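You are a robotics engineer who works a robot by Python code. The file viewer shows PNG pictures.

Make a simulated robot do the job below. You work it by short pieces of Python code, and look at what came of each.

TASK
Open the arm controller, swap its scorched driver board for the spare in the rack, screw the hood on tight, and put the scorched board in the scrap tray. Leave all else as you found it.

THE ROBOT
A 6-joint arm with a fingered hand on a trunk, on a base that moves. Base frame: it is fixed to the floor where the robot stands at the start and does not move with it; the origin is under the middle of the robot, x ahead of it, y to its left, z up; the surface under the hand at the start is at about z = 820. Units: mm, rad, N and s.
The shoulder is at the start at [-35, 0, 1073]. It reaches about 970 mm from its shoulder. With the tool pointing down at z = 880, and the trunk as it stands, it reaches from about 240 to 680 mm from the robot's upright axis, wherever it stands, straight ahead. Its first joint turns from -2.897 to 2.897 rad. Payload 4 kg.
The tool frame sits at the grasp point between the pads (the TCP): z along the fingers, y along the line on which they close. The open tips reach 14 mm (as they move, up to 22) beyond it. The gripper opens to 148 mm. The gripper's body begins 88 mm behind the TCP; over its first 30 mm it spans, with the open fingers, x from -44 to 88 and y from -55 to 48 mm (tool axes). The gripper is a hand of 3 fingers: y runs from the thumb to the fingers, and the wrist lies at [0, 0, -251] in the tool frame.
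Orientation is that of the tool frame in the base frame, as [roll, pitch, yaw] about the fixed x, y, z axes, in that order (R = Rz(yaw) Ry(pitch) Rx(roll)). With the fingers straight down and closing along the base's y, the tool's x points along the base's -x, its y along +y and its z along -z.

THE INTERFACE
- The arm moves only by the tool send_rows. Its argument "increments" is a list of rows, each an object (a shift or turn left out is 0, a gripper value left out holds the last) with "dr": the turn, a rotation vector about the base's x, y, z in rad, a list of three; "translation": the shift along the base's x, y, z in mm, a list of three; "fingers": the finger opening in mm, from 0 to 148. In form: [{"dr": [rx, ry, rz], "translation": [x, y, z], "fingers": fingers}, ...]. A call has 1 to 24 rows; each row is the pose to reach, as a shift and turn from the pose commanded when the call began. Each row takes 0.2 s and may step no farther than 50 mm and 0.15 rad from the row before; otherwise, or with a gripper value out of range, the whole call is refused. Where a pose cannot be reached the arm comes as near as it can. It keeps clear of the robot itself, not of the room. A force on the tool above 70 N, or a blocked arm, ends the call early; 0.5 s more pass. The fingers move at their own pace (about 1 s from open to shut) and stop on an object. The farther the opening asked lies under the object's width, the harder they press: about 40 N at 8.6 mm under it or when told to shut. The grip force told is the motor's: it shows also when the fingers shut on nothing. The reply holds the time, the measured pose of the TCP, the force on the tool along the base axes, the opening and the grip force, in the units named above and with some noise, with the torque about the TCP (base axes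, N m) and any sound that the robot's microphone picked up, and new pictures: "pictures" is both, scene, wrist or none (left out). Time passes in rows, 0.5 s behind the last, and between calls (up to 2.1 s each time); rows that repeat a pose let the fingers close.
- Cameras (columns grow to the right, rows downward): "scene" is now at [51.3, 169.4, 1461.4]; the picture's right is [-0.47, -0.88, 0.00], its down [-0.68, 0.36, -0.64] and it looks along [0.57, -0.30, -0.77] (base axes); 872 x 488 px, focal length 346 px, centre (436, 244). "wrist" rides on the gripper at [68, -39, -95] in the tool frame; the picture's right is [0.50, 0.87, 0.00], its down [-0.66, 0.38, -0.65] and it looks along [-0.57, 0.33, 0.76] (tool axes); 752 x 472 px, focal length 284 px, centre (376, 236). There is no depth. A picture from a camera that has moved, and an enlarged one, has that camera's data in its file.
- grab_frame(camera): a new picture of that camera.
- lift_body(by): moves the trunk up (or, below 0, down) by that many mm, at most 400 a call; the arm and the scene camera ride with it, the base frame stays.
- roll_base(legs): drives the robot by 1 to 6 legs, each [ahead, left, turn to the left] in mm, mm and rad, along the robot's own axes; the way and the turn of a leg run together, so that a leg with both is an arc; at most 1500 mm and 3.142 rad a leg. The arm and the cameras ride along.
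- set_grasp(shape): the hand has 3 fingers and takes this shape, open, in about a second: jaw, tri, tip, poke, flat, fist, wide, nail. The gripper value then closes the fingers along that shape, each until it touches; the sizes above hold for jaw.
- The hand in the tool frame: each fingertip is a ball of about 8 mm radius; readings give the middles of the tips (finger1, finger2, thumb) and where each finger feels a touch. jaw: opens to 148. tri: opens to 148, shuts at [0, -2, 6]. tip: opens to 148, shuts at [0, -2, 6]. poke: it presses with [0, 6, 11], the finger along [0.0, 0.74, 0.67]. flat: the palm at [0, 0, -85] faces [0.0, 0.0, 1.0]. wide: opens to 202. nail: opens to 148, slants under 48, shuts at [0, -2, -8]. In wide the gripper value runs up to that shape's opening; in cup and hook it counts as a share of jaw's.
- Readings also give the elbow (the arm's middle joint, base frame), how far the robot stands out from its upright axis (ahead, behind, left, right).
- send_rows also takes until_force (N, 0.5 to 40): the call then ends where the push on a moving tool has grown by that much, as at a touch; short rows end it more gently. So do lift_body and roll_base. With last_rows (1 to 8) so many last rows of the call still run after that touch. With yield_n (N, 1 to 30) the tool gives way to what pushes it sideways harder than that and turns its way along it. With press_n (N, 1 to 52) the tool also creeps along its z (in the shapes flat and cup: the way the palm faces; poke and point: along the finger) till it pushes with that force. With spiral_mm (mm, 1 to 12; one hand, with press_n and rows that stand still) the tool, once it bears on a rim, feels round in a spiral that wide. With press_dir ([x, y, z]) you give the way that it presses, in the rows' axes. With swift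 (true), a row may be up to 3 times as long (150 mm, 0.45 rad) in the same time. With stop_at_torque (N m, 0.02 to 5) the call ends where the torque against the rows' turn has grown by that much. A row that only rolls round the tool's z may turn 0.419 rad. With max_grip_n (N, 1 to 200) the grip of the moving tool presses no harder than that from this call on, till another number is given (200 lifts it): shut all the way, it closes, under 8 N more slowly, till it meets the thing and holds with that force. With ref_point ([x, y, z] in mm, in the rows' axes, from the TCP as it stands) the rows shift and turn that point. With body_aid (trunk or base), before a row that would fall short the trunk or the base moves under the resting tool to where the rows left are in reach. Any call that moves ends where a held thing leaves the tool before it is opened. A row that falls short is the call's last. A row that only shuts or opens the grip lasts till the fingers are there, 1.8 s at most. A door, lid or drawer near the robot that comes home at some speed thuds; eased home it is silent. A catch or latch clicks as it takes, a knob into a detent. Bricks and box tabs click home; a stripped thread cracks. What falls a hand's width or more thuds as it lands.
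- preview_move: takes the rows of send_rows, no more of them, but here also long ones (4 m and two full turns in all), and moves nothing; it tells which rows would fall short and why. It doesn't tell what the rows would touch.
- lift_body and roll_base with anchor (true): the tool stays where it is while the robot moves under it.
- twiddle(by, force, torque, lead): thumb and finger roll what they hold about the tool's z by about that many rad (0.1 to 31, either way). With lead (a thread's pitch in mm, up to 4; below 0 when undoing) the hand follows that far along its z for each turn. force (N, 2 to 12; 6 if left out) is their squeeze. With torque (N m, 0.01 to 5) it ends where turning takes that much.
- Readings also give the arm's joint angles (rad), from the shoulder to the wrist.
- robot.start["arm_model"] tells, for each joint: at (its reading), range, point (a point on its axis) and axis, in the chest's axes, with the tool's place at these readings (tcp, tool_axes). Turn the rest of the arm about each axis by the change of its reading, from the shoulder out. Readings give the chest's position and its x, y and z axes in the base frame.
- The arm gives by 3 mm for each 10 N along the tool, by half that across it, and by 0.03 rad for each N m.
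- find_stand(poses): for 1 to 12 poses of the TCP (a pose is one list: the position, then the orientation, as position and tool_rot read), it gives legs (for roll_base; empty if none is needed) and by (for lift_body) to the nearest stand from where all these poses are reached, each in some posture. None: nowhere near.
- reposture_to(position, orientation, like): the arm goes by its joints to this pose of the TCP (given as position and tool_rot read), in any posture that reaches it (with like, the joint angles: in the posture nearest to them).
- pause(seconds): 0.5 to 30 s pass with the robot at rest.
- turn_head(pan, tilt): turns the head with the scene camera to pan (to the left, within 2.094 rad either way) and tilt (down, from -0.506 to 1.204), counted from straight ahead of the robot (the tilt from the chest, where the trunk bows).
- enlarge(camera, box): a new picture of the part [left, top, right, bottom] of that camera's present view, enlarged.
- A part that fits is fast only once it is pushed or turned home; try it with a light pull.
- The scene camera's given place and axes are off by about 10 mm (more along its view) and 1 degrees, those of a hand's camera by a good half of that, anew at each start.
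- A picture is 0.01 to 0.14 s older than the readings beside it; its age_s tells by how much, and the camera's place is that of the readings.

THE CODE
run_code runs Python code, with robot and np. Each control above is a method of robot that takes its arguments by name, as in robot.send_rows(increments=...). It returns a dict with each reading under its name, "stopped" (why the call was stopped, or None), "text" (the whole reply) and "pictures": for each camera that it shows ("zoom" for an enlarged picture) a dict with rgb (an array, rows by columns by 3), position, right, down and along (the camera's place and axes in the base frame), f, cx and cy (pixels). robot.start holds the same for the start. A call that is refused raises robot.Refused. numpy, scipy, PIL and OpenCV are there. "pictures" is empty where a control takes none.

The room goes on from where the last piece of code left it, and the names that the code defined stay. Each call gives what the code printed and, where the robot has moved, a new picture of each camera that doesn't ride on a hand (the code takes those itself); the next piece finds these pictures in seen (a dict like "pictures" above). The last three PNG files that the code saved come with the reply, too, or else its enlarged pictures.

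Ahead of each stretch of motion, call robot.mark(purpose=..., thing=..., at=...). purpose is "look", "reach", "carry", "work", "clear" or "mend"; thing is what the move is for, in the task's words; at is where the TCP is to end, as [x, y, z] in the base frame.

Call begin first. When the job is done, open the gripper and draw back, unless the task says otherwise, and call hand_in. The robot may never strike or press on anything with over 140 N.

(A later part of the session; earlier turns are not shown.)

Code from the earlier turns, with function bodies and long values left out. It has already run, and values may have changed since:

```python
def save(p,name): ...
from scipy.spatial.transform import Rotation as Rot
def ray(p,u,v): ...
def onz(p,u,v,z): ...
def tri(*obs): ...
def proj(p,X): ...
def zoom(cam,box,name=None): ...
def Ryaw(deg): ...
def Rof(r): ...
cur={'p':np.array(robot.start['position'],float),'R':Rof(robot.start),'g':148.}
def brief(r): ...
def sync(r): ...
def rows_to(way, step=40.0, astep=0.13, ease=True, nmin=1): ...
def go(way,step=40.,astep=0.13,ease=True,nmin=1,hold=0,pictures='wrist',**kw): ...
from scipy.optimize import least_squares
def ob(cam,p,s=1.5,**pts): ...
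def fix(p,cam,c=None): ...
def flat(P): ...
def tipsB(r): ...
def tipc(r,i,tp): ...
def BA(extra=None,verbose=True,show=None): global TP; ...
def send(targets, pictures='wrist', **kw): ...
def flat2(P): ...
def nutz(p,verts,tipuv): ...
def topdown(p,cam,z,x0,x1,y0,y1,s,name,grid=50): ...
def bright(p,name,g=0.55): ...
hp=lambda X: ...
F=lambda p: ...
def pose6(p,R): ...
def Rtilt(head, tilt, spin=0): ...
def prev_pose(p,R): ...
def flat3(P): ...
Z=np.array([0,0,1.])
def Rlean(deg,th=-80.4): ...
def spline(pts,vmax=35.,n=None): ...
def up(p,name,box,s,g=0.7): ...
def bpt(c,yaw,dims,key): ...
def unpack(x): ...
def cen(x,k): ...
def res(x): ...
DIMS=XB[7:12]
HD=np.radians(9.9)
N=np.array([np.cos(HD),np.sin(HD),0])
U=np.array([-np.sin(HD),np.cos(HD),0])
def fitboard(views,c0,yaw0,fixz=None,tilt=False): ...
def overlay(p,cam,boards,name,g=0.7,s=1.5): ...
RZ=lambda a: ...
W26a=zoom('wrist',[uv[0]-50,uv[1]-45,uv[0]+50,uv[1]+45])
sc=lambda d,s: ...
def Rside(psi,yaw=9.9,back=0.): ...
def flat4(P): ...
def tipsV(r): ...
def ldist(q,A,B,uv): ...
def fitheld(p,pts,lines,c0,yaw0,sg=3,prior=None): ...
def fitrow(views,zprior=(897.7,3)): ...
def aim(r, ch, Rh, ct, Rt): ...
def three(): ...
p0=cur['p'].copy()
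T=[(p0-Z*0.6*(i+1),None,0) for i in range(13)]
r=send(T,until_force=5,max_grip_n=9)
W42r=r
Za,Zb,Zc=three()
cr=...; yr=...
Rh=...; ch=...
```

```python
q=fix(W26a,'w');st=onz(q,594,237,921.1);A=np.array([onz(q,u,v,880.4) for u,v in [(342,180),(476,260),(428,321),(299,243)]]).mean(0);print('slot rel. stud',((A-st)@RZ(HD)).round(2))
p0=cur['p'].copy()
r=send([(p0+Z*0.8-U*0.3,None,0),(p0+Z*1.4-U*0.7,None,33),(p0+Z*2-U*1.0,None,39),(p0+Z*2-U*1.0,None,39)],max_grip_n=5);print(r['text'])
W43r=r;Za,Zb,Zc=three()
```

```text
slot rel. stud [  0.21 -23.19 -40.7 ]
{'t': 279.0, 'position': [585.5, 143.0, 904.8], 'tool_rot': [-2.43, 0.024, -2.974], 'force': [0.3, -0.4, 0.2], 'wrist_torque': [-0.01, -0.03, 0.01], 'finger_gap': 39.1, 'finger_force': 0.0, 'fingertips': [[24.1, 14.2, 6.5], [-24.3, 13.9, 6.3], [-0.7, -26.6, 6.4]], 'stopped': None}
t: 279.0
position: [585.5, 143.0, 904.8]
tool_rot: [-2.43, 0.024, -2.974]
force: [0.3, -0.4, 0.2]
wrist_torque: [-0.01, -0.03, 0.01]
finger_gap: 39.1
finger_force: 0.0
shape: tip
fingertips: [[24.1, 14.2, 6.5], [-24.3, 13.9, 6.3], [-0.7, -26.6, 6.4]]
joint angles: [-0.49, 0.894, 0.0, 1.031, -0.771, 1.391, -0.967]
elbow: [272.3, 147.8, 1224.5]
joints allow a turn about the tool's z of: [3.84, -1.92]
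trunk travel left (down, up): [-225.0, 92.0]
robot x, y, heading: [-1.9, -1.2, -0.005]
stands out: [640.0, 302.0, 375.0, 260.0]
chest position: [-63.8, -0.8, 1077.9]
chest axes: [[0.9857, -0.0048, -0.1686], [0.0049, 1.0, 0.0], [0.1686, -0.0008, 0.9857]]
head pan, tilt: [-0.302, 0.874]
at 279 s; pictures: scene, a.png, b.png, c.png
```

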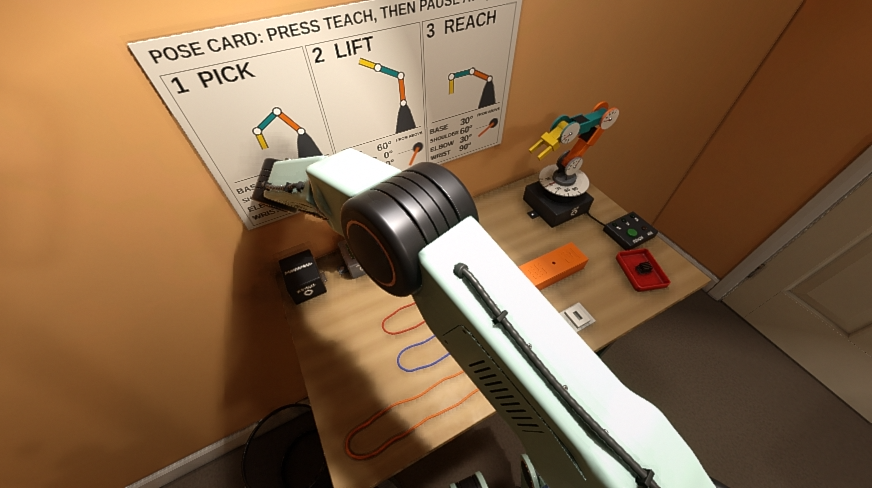

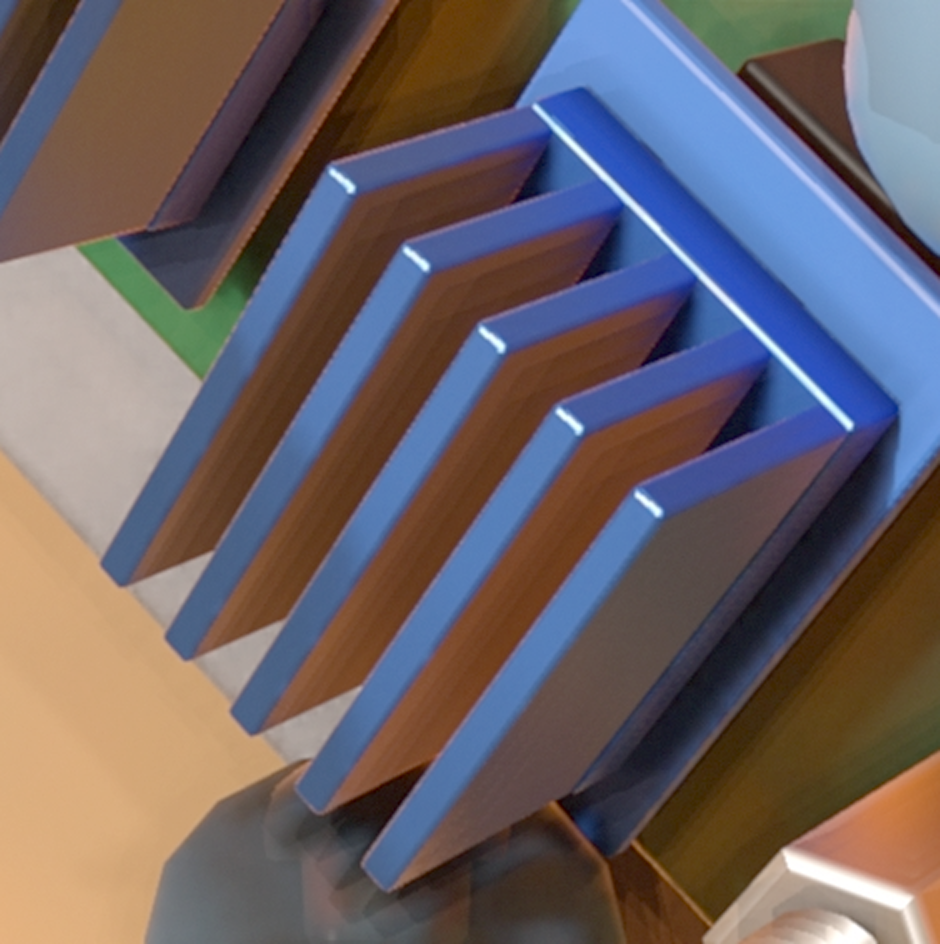

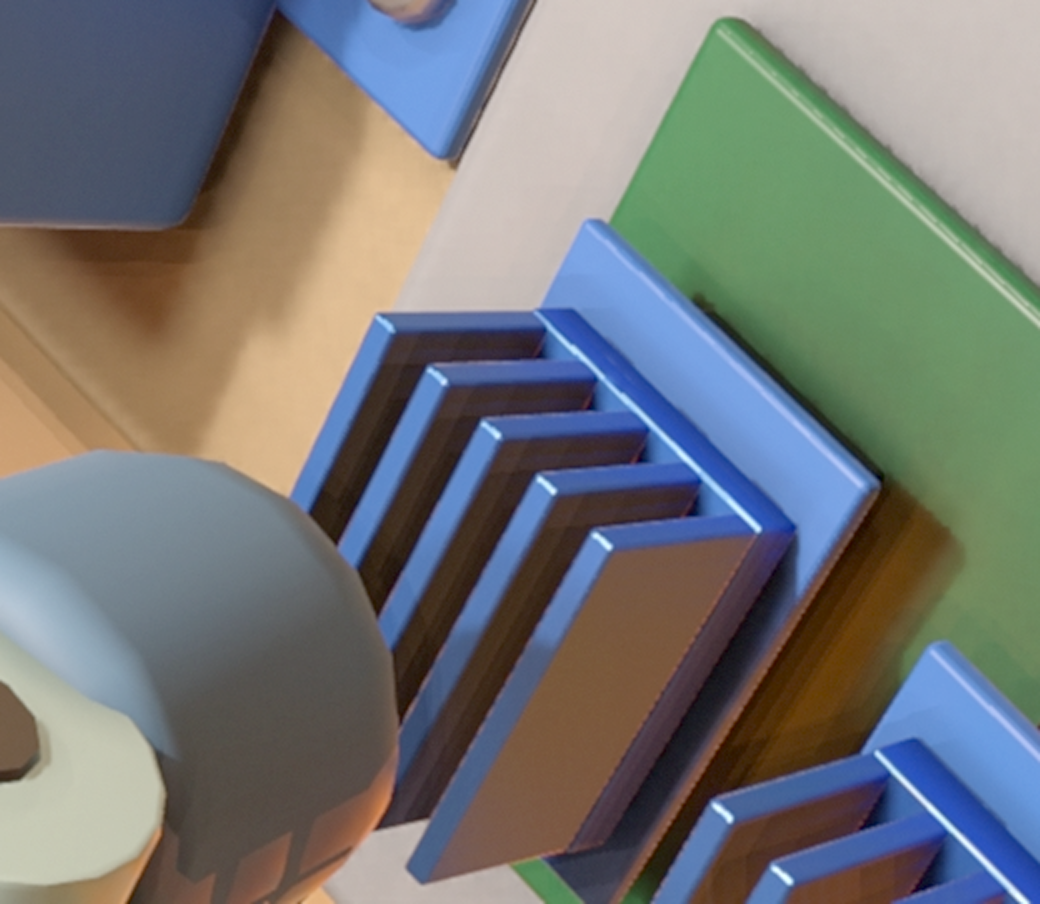

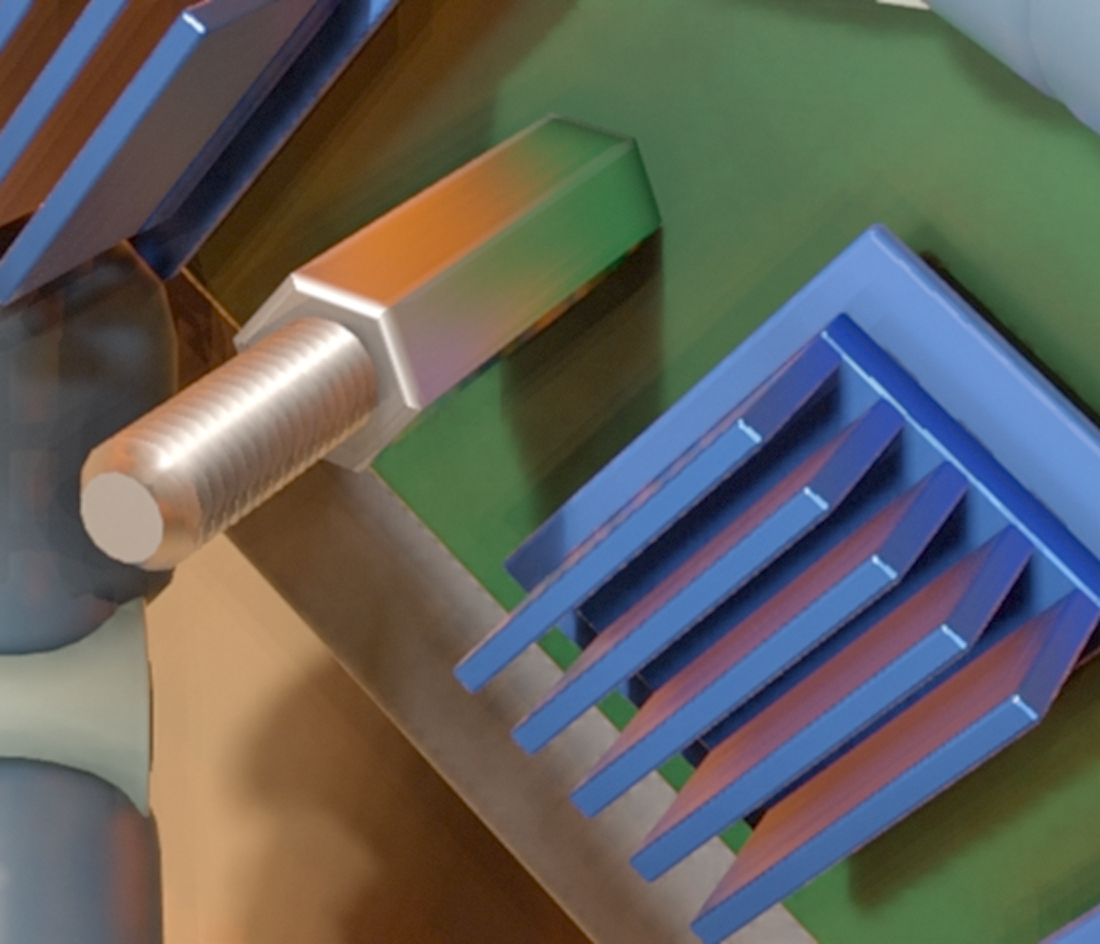

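```python
cr,yr=fitrow([(Zb,4,dict(fFR=(377,313),fBL=(424,885),fFL=(614,548),pFR=(594,217),pFL=(880,486)),3),(Zc,2,dict(fBR=(452,672),fFR=(739,418),fFL=(1039,719),pBR=(504,566),pFR=(875,224),stud=(121,518)),3)])
pZ=lambda u,v:proj(fix(Za,'w'),sum(ray(fix(Zb,'w'),u,v)[i]*k for i,k in enumerate((1,100))))
ch,Rh=fitheld(Za,dict(fFR=(330,163),fBR=(100,567),fBL=(388,894),fFL=(666,514),pBL=(615,857),pFR=tuple(pZ(937,640))),[('fFR',(0,0,-1),(584,86)),('pBL',(-1,0,0),(938,462))],[587,143,903],HD)
print('plug tip rel. socket',((ch+Rh@[0,0,-22.5]-cr)@RZ(yr)).round(2),((ch-cr)@RZ(yr)).round(2))
```

```text
row [586.77 144.44 898.1 ] 10.03 sd [0.085 0.045 0.13  0.001] cost 7.1
held [588.32 144.41 903.96] yaw,roll,pitch [10.17  1.47  5.08] sd [0.2  0.08 0.29] [0.21 0.29 0.28] cost 1.1 plug tip [586.33 144.62 882.35]
plug tip rel. socket [ -0.47   0.27 -16.55] [ 1.53 -0.3   5.86]
at 279 s; pictures: none, as the robot has not moved
```

```python
Zd=zoom('wrist',[375,155,465,235]);Zd=up(Zd,'a.png',(100,0,620,472),2,0.45)
Ze=zoom('wrist',[425,235,535,335]);Ze=up(Ze,'b.png',(100,0,640,472),2,0.6)
```

```text
at 279 s; pictures: a.png, b.png
```

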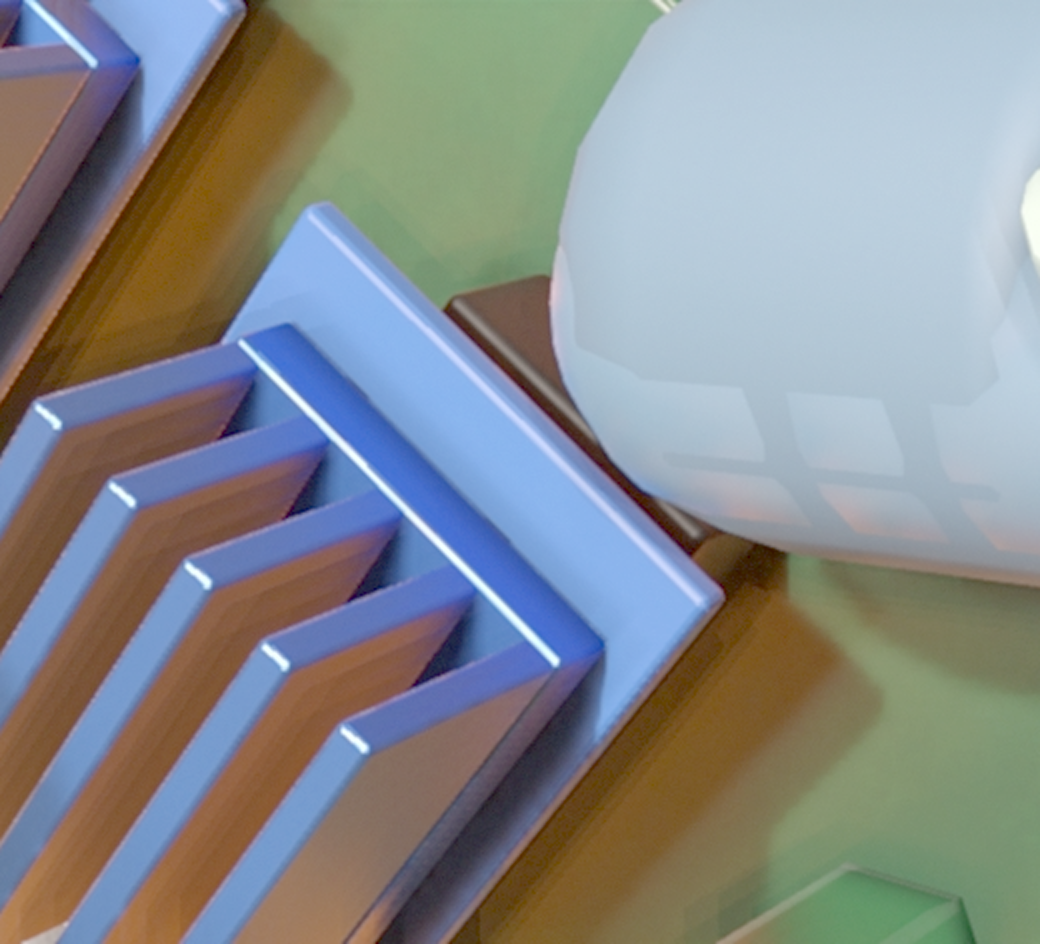

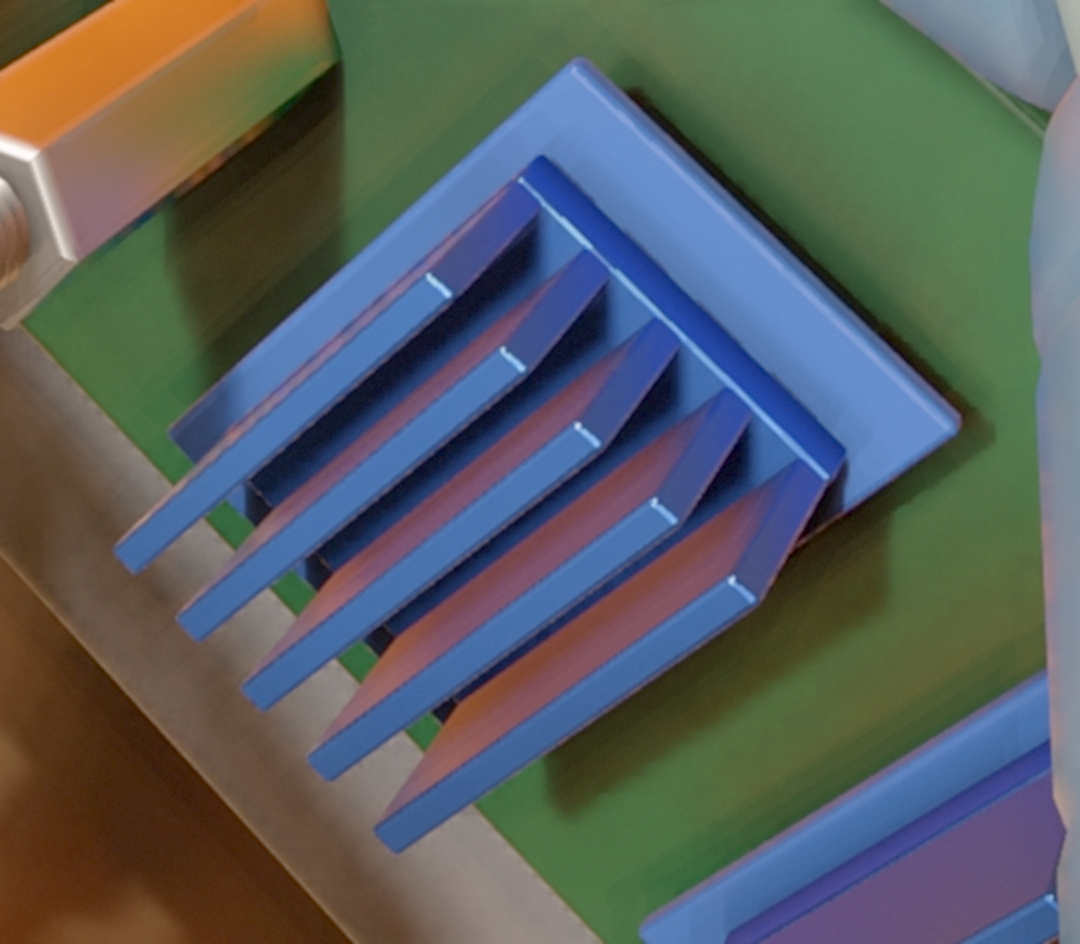

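```python
def bp2(dims,key):
    if key[0]=='h': return bpt(np.zeros(3),0,dims,'f'+key[1:])-Z*dims[4]
    return bpt(np.zeros(3),0,dims,key)
def joint(rowv,spv,c0=(587.5,144.2,898)):
    def mk(x): return x[9:12],RZ(x[12])@Rot.from_rotvec([x[13],x[14],0]).as_matrix(),RZ(x[3])@Rot.from_rotvec([x[15],x[16],0]).as_matrix()
    def res(x):
        c=x[:3];dims=x[4:9];cs,Rs,Rr=mk(x);r=[]
        for p,k,pts in rowv:
            q=fix(p,'w')
            for key,uv in pts.items():
                X=np.array([0,22.9,23.4]) if key=='stud' else bp2(dims,key)+[0,{1:77.65,2:45.8,4:-31.85}[k],0]
                r+=list((proj(q,c+Rr@X)-uv)/(2.5 if key!='stud' else 4))
        for p,pts in spv:
            q=fix(p,'w')
            for key,uv in pts.items(): r+=list((proj(q,cs+Rs@bp2(dims,key))-uv)/2.5)
        return r+list((dims-DIMS)/0.3)+[x[15]/.008,x[16]/.008]
    f=least_squares(res,np.r_[c0,HD,DIMS,np.array(c0)+[0,0,3],HD,0,0,0,0]);x=f.x;cs,Rs,Rr=mk(x)
    rel=Rr.T@Rs;e=np.degrees(Rot.from_matrix(rel).as_rotvec())
    print('cost',round(f.cost,1),'row',x[:3].round(2),np.degrees(x[[3,15,16]]).round(2),'dims',x[4:9].round(2))
    print('spare top rel',((cs-x[:3])@Rr).round(2),'roll,pitch,yaw',e.round(2),'tip rel',((cs+Rs@[0,0,-22.6]-x[:3])@Rr).round(2))
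    return x[:3],x[3],cs,Rs,x[4:9]
o=joint([(Ze,2,dict(fFR=(428,270),fBR=(112,551),fBL=(396,857),fFL=(759,600),pFR=(580,55),pFL=(965,421),pBR=(167,432),hFR=(541,155),hFL=(848,453))),(Zc,2,dict(stud=(121,518))),
 (Zb,4,dict(fFR=(377,313),fBL=(424,885),fFL=(614,548),pFR=(594,217),pFL=(880,486),hFR=(572,308),hFL=(797,528))),(Za,4,dict(pBL=(192,310)))],
 [(Zd,dict(pFR=(319,200),pFL=(727,596))),(Za,dict(fFR=(330,163),fBR=(100,567),fBL=(388,894),fFL=(666,514),pBL=(615,857),hFR=(584,86),hFL=(901,408)))])
cr,yr,cs,Rs=o[:4]
q=fix(Zd,'w')
for z in (-16.2,-16.7,-17.2): print('socket FR corner',((onz(q,452,298,cr[2]+z)-cr)@RZ(yr)).round(2),'FL',((onz(q,700,541,cr[2]+z)-cr)@RZ(yr)).round(2))
q=fix(W26a,'w');A=np.array([onz(q,u,v,881) for u,v in [(335,143),(513,250),(437,349),(264,250)]]);print(np.linalg.norm(A-np.roll(A,1,0),axis=1).round(1))
```

```text
cost 49.1 row [586.67 144.39 898.28] [10.19  0.11 -0.15] dims [21.27 17.6  30.03 21.74 15.68]
spare top rel [ 1.87 -0.38  5.3 ] roll,pitch,yaw [1.22 4.82 0.22] tip rel [ -0.03   0.09 -17.21]
socket FR corner [-12.15  -6.6  -16.2 ] FL [-12.04   7.27 -16.2 ]
socket FR corner [-11.92  -6.77 -16.7 ] FL [-11.81   7.16 -16.7 ]
socket FR corner [-11.69  -6.95 -17.2 ] FL [-11.58   7.04 -17.2 ]
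[13.9 23.8 14.1 24. ]
at 279 s; pictures: none, as the robot has not moved
```

```python
robot.mark(purpose='work',thing='spare driver board (press home)',at=[587,144,913])
p0=cur['p'].copy();R_0=cur['R'].copy();RV=Ryaw(10)
tg=np.array([587.0,144.3,929])
def sl(a): return Rot.from_rotvec(a*Rot.from_matrix(RV@R_0.T).as_rotvec()).as_matrix()@R_0
T=[(p0+Z*4,None,39),(p0+Z*12,None,39),(p0+Z*21,sl(.06),39),(p0+Z*27,sl(.22),36),(p0+Z*29,sl(.41),30),(tg+Z*5,sl(.6),24),(tg+Z*4,sl(.78),17),(tg+Z*3,sl(.92),10),(tg+Z*1,RV,5),(tg,RV,1),(tg,RV,1)]
r=send(T,max_grip_n=5);print(r['text'])
W44r=r;W44=zoom('wrist',[280,100,500,290],'a.png');S44=zoom('scene',[350,195,430,260],'b.png')
```

```text
{'t': 281.7, 'position': [587.3, 143.2, 929.0], 'tool_rot': [-3.14, -0.001, -2.973], 'force': [-0.4, -0.4, -0.5], 'wrist_torque': [0.0, -0.02, -0.02], 'finger_gap': 0.1, 'finger_force': 4.2, 'fingertips': [[7.2, 3.6, 7.0], [-7.0, 4.2, 6.0], [0.3, -7.1, 6.9]], 'stopped': None}
t: 281.7
position: [587.3, 143.2, 929.0]
tool_rot: [-3.14, -0.001, -2.973]
force: [-0.4, -0.4, -0.5]
wrist_torque: [0.0, -0.02, -0.02]
finger_gap: 0.1
finger_force: 4.2
shape: tip
fingertips: [[7.2, 3.6, 7.0], [-7.0, 4.2, 6.0], [0.3, -7.1, 6.9]]
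joint angles: [-0.243, 0.695, 0.0, 1.138, -0.049, 1.145, -1.485]
elbow: [268.1, 63.8, 1288.7]
joints allow a turn about the tool's z of: [4.363, -1.396]
trunk travel left (down, up): [-225.0, 92.0]
robot x, y, heading: [-1.9, -1.2, -0.005]
stands out: [639.0, 302.0, 353.0, 260.0]
chest position: [-63.8, -0.8, 1077.9]
chest axes: [[0.9857, -0.0048, -0.1686], [0.0049, 1.0, 0.0], [0.1686, -0.0008, 0.9857]]
head pan, tilt: [-0.302, 0.874]
at 282 s; pictures: scene, a.png, b.png
```

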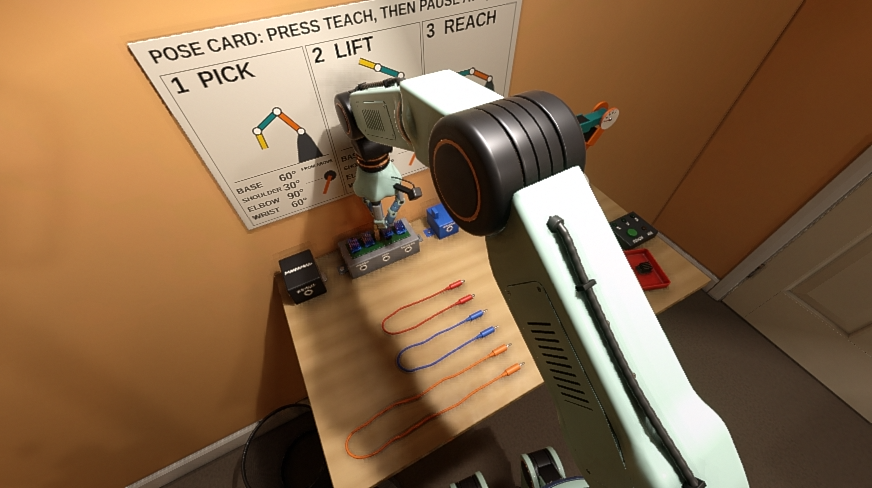

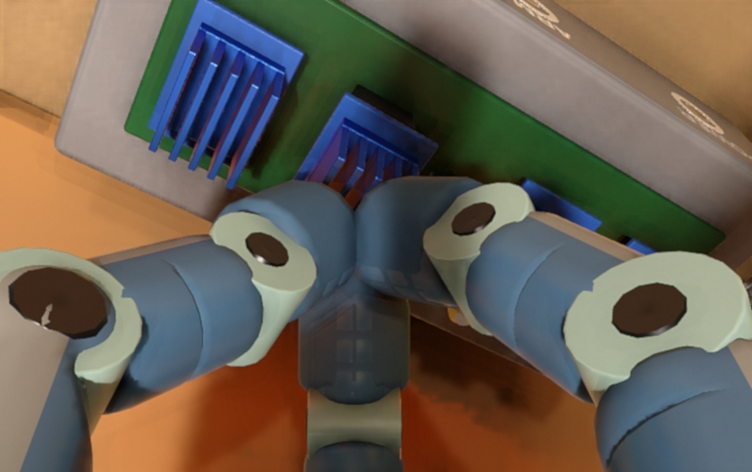

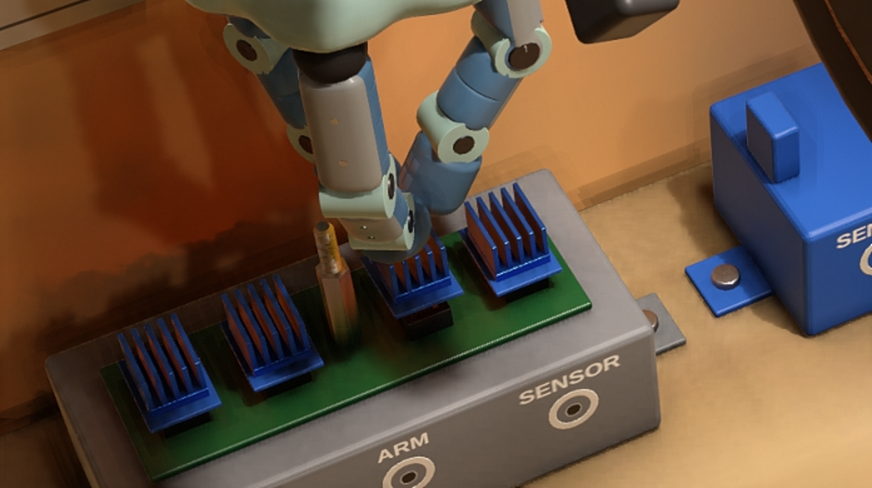

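```python
cr2,yr2=fitrow([(W44,4,dict(pFL=(304,53),fBR=(149,148),fBL=(233,190),fFR=(194,50),fFL=(280,95)),1.5)],zprior=(898,0.4))
print((np.array(W44r['position'])-cr2)@RZ(HD))
d=(cr2+N*0.5+U*0.8-np.array(W44r['position']))*[1,1,0]*0.6
p0=cur['p'].copy();print(d)
T=[(p0+d*min(1,(i+1)/3)-Z*h,None,1) for i,h in enumerate([2,4,5.5]+list(np.arange(6.4,25,0.9)))][:24]
r=send(T,until_force=9,max_grip_n=5);print(r['text'])
W45r=r;W45=zoom('wrist',[280,100,500,290],'a.png');S45=zoom('scene',[365,208,415,248],'b.png')
```

```text
row [587.33 144.71 897.83] 9.79 sd [0.336 0.132 0.376 0.009] cost 5.5
[-0.28833311 -1.47790728 31.16555083]
[ 0.23097345  1.42771507 -0.        ]
{'t': 285.4, 'position': [588.2, 143.0, 916.7], 'tool_rot': [-3.14, -0.001, -2.973], 'force': [0.2, 0.3, 1.2], 'wrist_torque': [-0.02, -0.01, 0.0], 'finger_gap': 0.1, 'finger_force': 5.1, 'fingertips': [[5.7, 4.0, 6.3], [-5.9, 3.8, 5.6], [0.5, -6.7, 5.1]], 'stopped': "stopped in row 16: the force on the tool changed by as much as was asked; the commanded pose now lies on the row's line, as far along as the tool got"}
t: 285.4
position: [588.2, 143.0, 916.7]
tool_rot: [-3.14, -0.001, -2.973]
force: [0.2, 0.3, 1.2]
wrist_torque: [-0.02, -0.01, 0.0]
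finger_gap: 0.1
finger_force: 5.1
shape: tip
fingertips: [[5.7, 4.0, 6.3], [-5.9, 3.8, 5.6], [0.5, -6.7, 5.1]]
joint angles: [-0.243, 0.71, 0.0, 1.143, -0.049, 1.124, -1.484]
elbow: [267.4, 65.3, 1283.3]
joints allow a turn about the tool's z of: [4.363, -1.396]
trunk travel left (down, up): [-225.0, 92.0]
robot x, y, heading: [-1.9, -1.2, -0.005]
stands out: [639.0, 302.0, 352.0, 260.0]
chest position: [-63.9, -0.8, 1077.9]
chest axes: [[0.9857, -0.0049, -0.1685], [0.0049, 1.0, 0.0], [0.1685, -0.0008, 0.9857]]
head pan, tilt: [-0.302, 0.874]
stopped in row 16: the force on the tool changed by as much as was asked; the commanded pose now lies on the row's line, as far along as the tool got
at 285 s; pictures: scene, a.png, b.png
```

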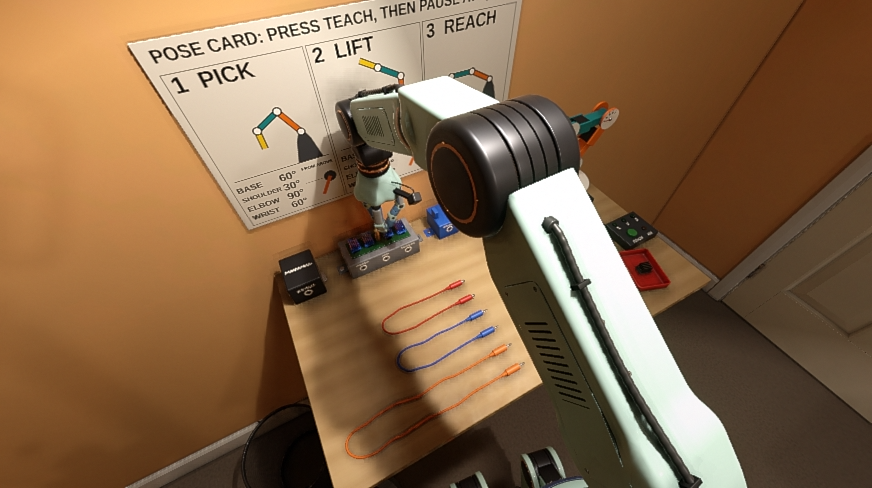

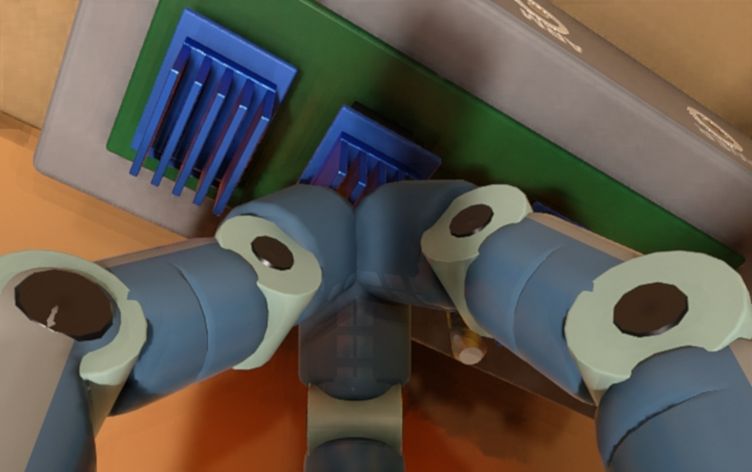

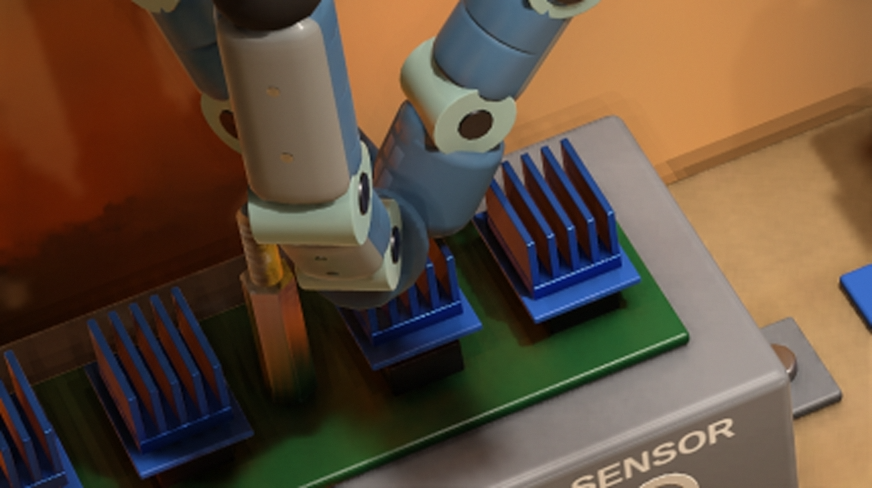

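```python
Ya=zoom('wrist',[300,95,440,190]);Ya=up(Ya,'a.png',(0,0,752,472),1.6,0.5)
Yb=zoom('scene',[368,218,408,250]);Yb=up(Yb,'b.png',(100,60,800,488),1.6,0.45)
```

```text
at 285 s; pictures: a.png, b.png
```

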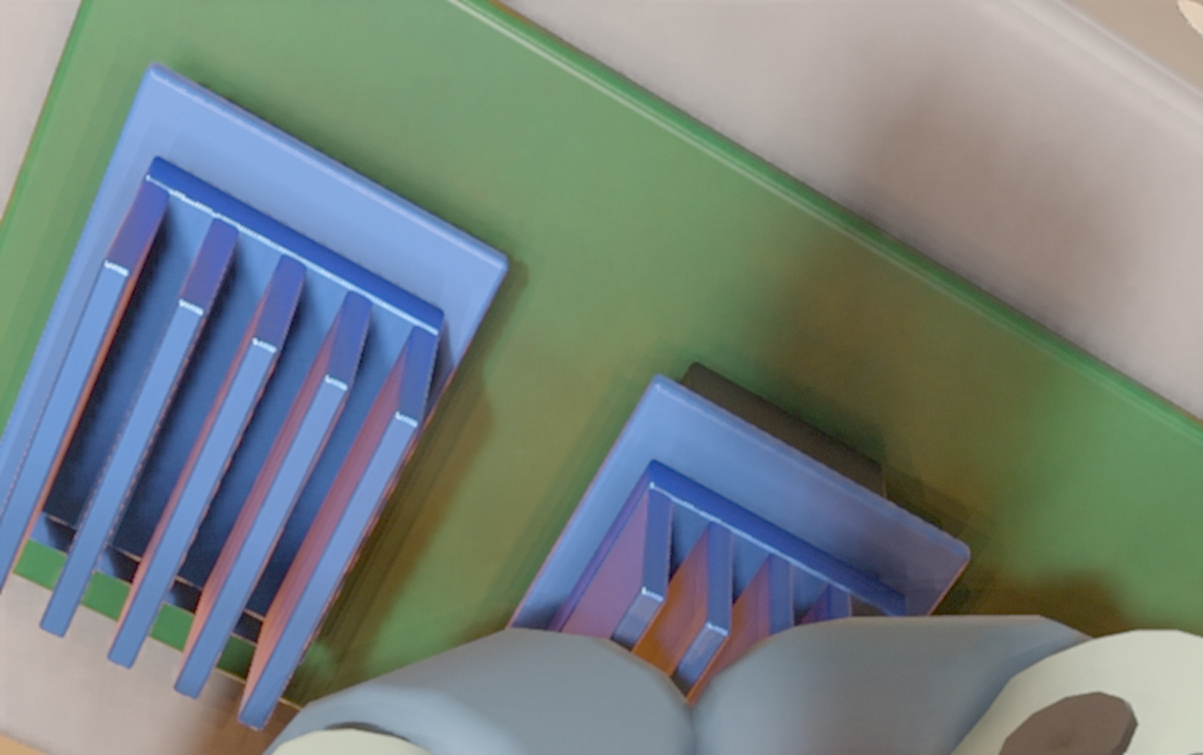

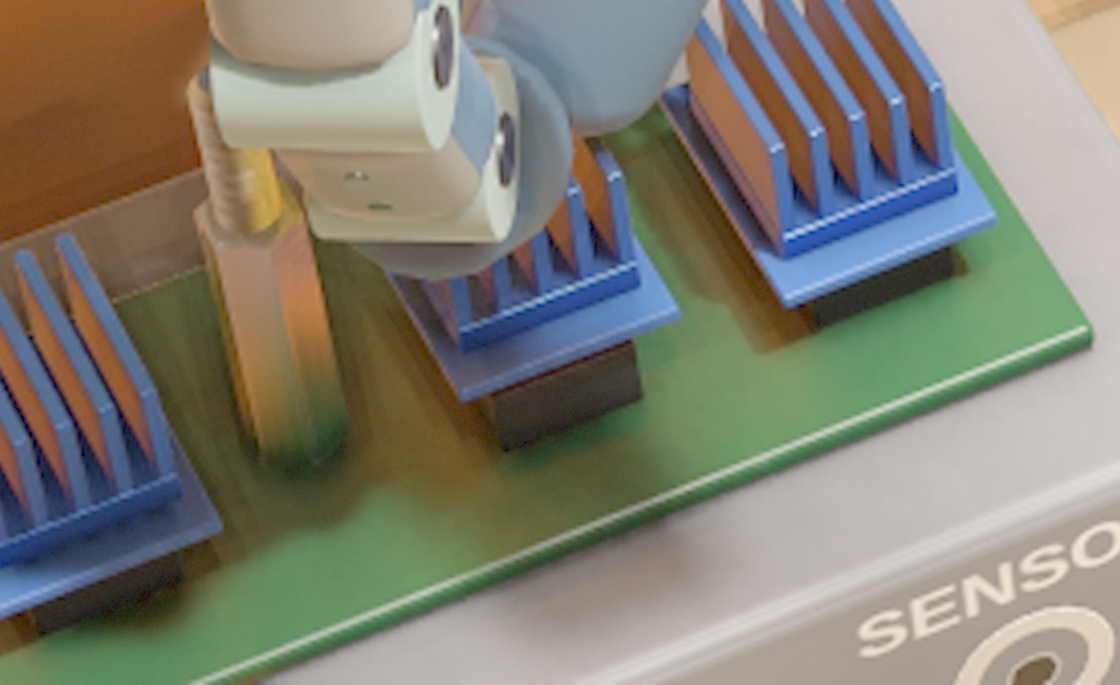

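```python
DIMS=np.array([21.3,17.6,30.0,21.75,15.7])
def joint2(rowv,spv,lines=()):
    def mk(x): return x[4:7],RZ(x[7])@Rot.from_rotvec([x[8],x[9],0]).as_matrix(),RZ(x[3])
    def res(x):
        c=x[:3];cs,Rs,Rr=mk(x);r=[]
        pr=lambda p,cam,X: proj(fix(p,cam),X+(x[10:13] if cam=='s' else 0))
        for p,cam,k,pts in rowv:
            for key,uv in pts.items(): r+=list((pr(p,cam,c+Rr@(bp2(DIMS,key)+[0,{1:77.65,2:45.8,4:-31.85}[k],0]))-uv)/2.5)
        for p,cam,pts in spv:
            for key,uv in pts.items(): r+=list((pr(p,cam,cs+Rs@bp2(DIMS,key))-uv)/2.5)
        for p,cam,key,d,uv in lines: r.append(ldist(fix(p,cam),cs+Rs@bp2(DIMS,key),cs+Rs@(bp2(DIMS,key)+10*np.array(d)),uv)/2.5)
        return r+list(x[10:13]/8)
    f=least_squares(res,np.r_[587.5,144.2,898,HD,587.5,144.2,901,HD,0,0,0,0,0]);x=f.x;cs,Rs,Rr=mk(x)
    e=np.degrees(Rot.from_matrix(Rr.T@Rs).as_rotvec());sd=np.sqrt(np.diag(np.linalg.inv(f.jac.T@f.jac)))
    print('cost',round(f.cost,1),'row',x[:3].round(2),np.degrees(x[3]).round(2),'sd',sd[4:7].round(2),np.degrees(sd[7:10]).round(2))
    print('spare top rel',((cs-x[:3])@Rr).round(2),'roll,pitch,yaw',e.round(2),'tip rel',((cs+Rs@[0,0,-22.6]-x[:3])@Rr).round(2))
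    return x[:3],x[3],cs,Rs
o=joint2([(Ya,'w',4,dict(pFR=(153,62),pFL=(512,262),hFR=(155,155),hFL=(445,312),fFR=(105,260),fFL=(418,422),fBL=(263,731))),
 (Yb,'s',4,dict(pFL=(786,305),pFR=(997,213),hFL=(783,258),hFR=(958,190),fFL=(770,152),fFR=(945,84))),(Yb,'s',2,dict(pFR=(223,525),hFR=(181,494),fFR=(156,390)))],
 [(Ya,'w',dict(pFR=(657,374),pFL=(973,551),hFR=(653,459),fFR=(643,588))),(Yb,'s',dict(pFL=(462,399),pFR=(680,312),hFL=(462,350),hFR=(640,286),fFR=(624,173)))],[(Ya,'w','pFR',(1,0,0),(508,626))])
```

```text
cost 25.1 row [587.16 144.21 899.43] 10.06 sd [0.22 0.15 0.42] [0.37 0.43 0.6 ]
spare top rel [ 0.56 -0.46  3.67] roll,pitch,yaw [ 0.85  0.6  -0.1 ] tip rel [  0.33  -0.12 -18.93]
at 285 s; pictures: none, as the robot has not moved
```

```python
p0=cur['p'].copy()
T=[(p0+U*0.3-Z*0.8*(i+1),None,1) for i in range(20)]
r=send(T,until_force=20,max_grip_n=5);print(r['text'])
W46r=r
Ya=zoom('wrist',[300,95,440,190]);Ya=up(Ya,'a.png',(0,0,752,472),1.6,0.5)
Yb=zoom('scene',[368,218,408,250]);Yb=up(Yb,'b.png',(100,60,800,488),1.6,0.45)
```

```text
{'t': 289.7, 'position': [588.1, 145.5, 912.9], 'tool_rot': [-3.137, 0.007, -2.971], 'force': [0.1, -0.1, 3.3], 'wrist_torque': [0.0, -0.01, -0.03], 'finger_gap': 0.1, 'finger_force': 4.6, 'fingertips': [[5.7, 4.0, 6.3], [-5.9, 3.8, 5.6], [0.2, -5.2, 6.7]], 'stopped': "stopped in row 19: the force on the tool changed by as much as was asked; the commanded pose now lies on the row's line, as far along as the tool got"}
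t: 289.7
position: [588.1, 145.5, 912.9]
tool_rot: [-3.137, 0.007, -2.971]
force: [0.1, -0.1, 3.3]
wrist_torque: [0.0, -0.01, -0.03]
finger_gap: 0.1
finger_force: 4.6
shape: tip
fingertips: [[5.7, 4.0, 6.3], [-5.9, 3.8, 5.6], [0.2, -5.2, 6.7]]
joint angles: [-0.244, 0.712, 0.0, 1.152, -0.051, 1.107, -1.48]
elbow: [267.4, 65.3, 1283.3]
joints allow a turn about the tool's z of: [4.363, -1.396]
trunk travel left (down, up): [-225.0, 92.0]
robot x, y, heading: [-1.9, -1.2, -0.005]
stands out: [639.0, 303.0, 352.0, 260.0]
chest position: [-64.0, -0.8, 1077.9]
chest axes: [[0.9857, -0.0048, -0.1684], [0.0049, 1.0, 0.0001], [0.1684, -0.0009, 0.9857]]
head pan, tilt: [-0.302, 0.874]
heard: snap
stopped in row 19: the force on the tool changed by as much as was asked; the commanded pose now lies on the row's line, as far along as the tool got
at 290 s; pictures: scene, a.png, b.png
```

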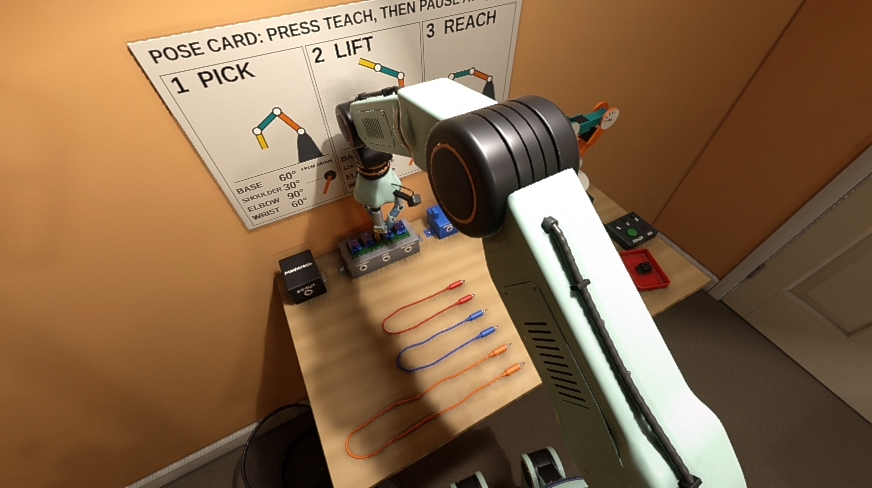

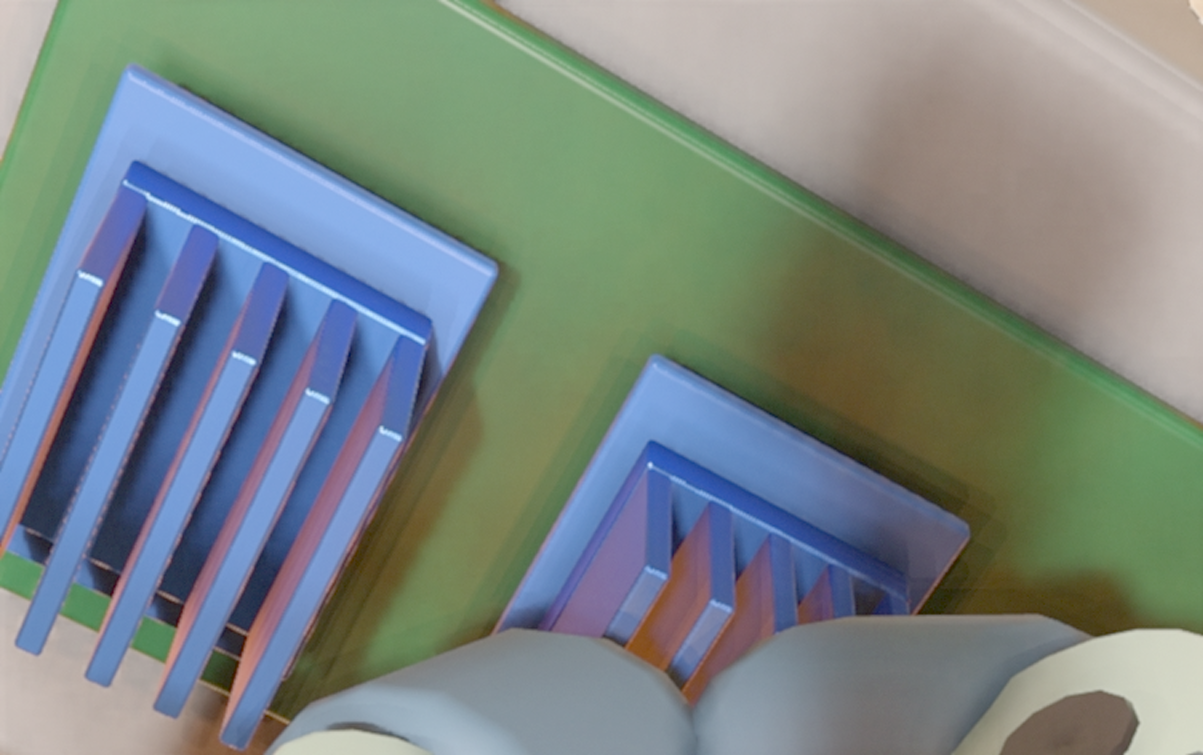

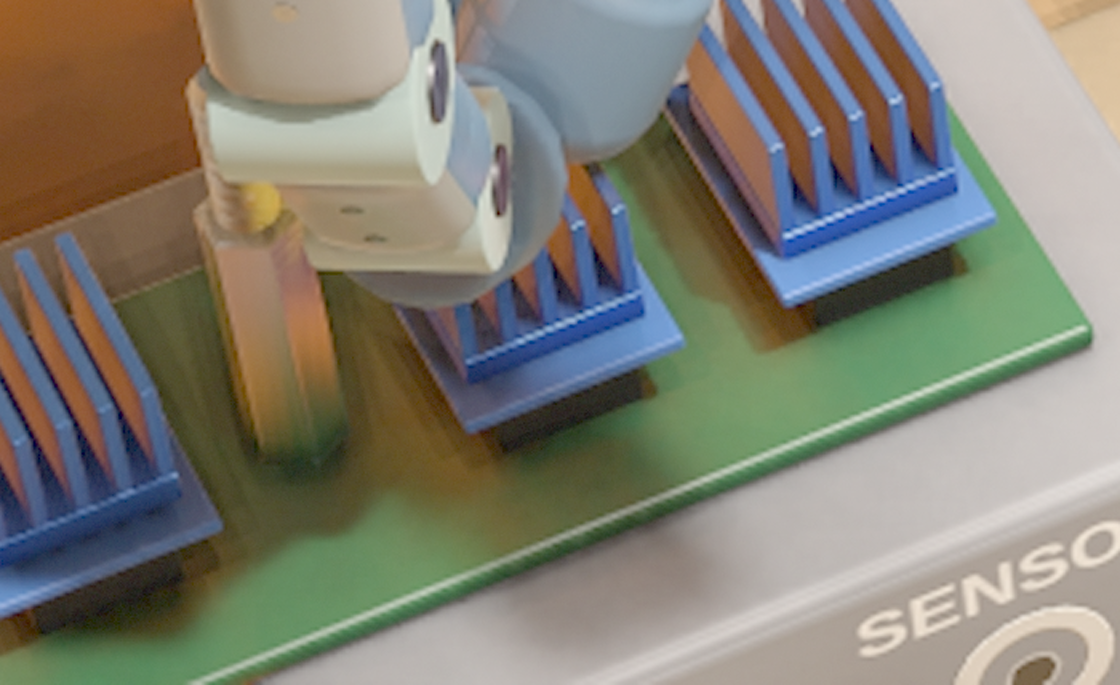

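```python
robot.mark(purpose='reach',thing='hood of the arm controller',at=[422,-185,853])
p0=cur['p'].copy();R_0=cur['R'].copy();RH=Rlean(7)
tg=np.array([421.,-185,903])
pts,a=spline([p0,p0+[-2,-1,30],[560,95,962],[450,-130,940],tg],30,n=17)
def slp(Ra,Rb,x): return Rot.from_rotvec(x*Rot.from_matrix(Rb@Ra.T).as_rotvec()).as_matrix()@Ra
T=[(p,slp(R_0,RH,np.clip((x-0.1)/0.9,0,1)),1+87*np.clip((x-0.12)/0.6,0,1)) for p,x in zip(pts,a)]
r=send(T,max_grip_n=10)
W47r=r;W47=r['pictures']['wrist'];save(W47,'a.png');S47=zoom('scene',[335,205,430,280],'b.png');W47a=zoom('wrist',[250,110,470,280],'c.png')
```

```text
{'t': 293.4, 'position': [420.3, -186.8, 901.9], 'tool_rot': [3.021, -0.008, 1.738], 'force': [0.2, -0.3, -0.3], 'wrist_torque': [0.01, 0.03, -0.01], 'finger_gap': 88.1, 'finger_force': 0.1, 'fingertips': [[44.8, 26.0, 5.7], [-45.3, 26.1, 5.9], [-0.4, -50.8, 7.2]], 'stopped': None}
at 293 s; pictures: scene, a.png, b.png, c.png
```

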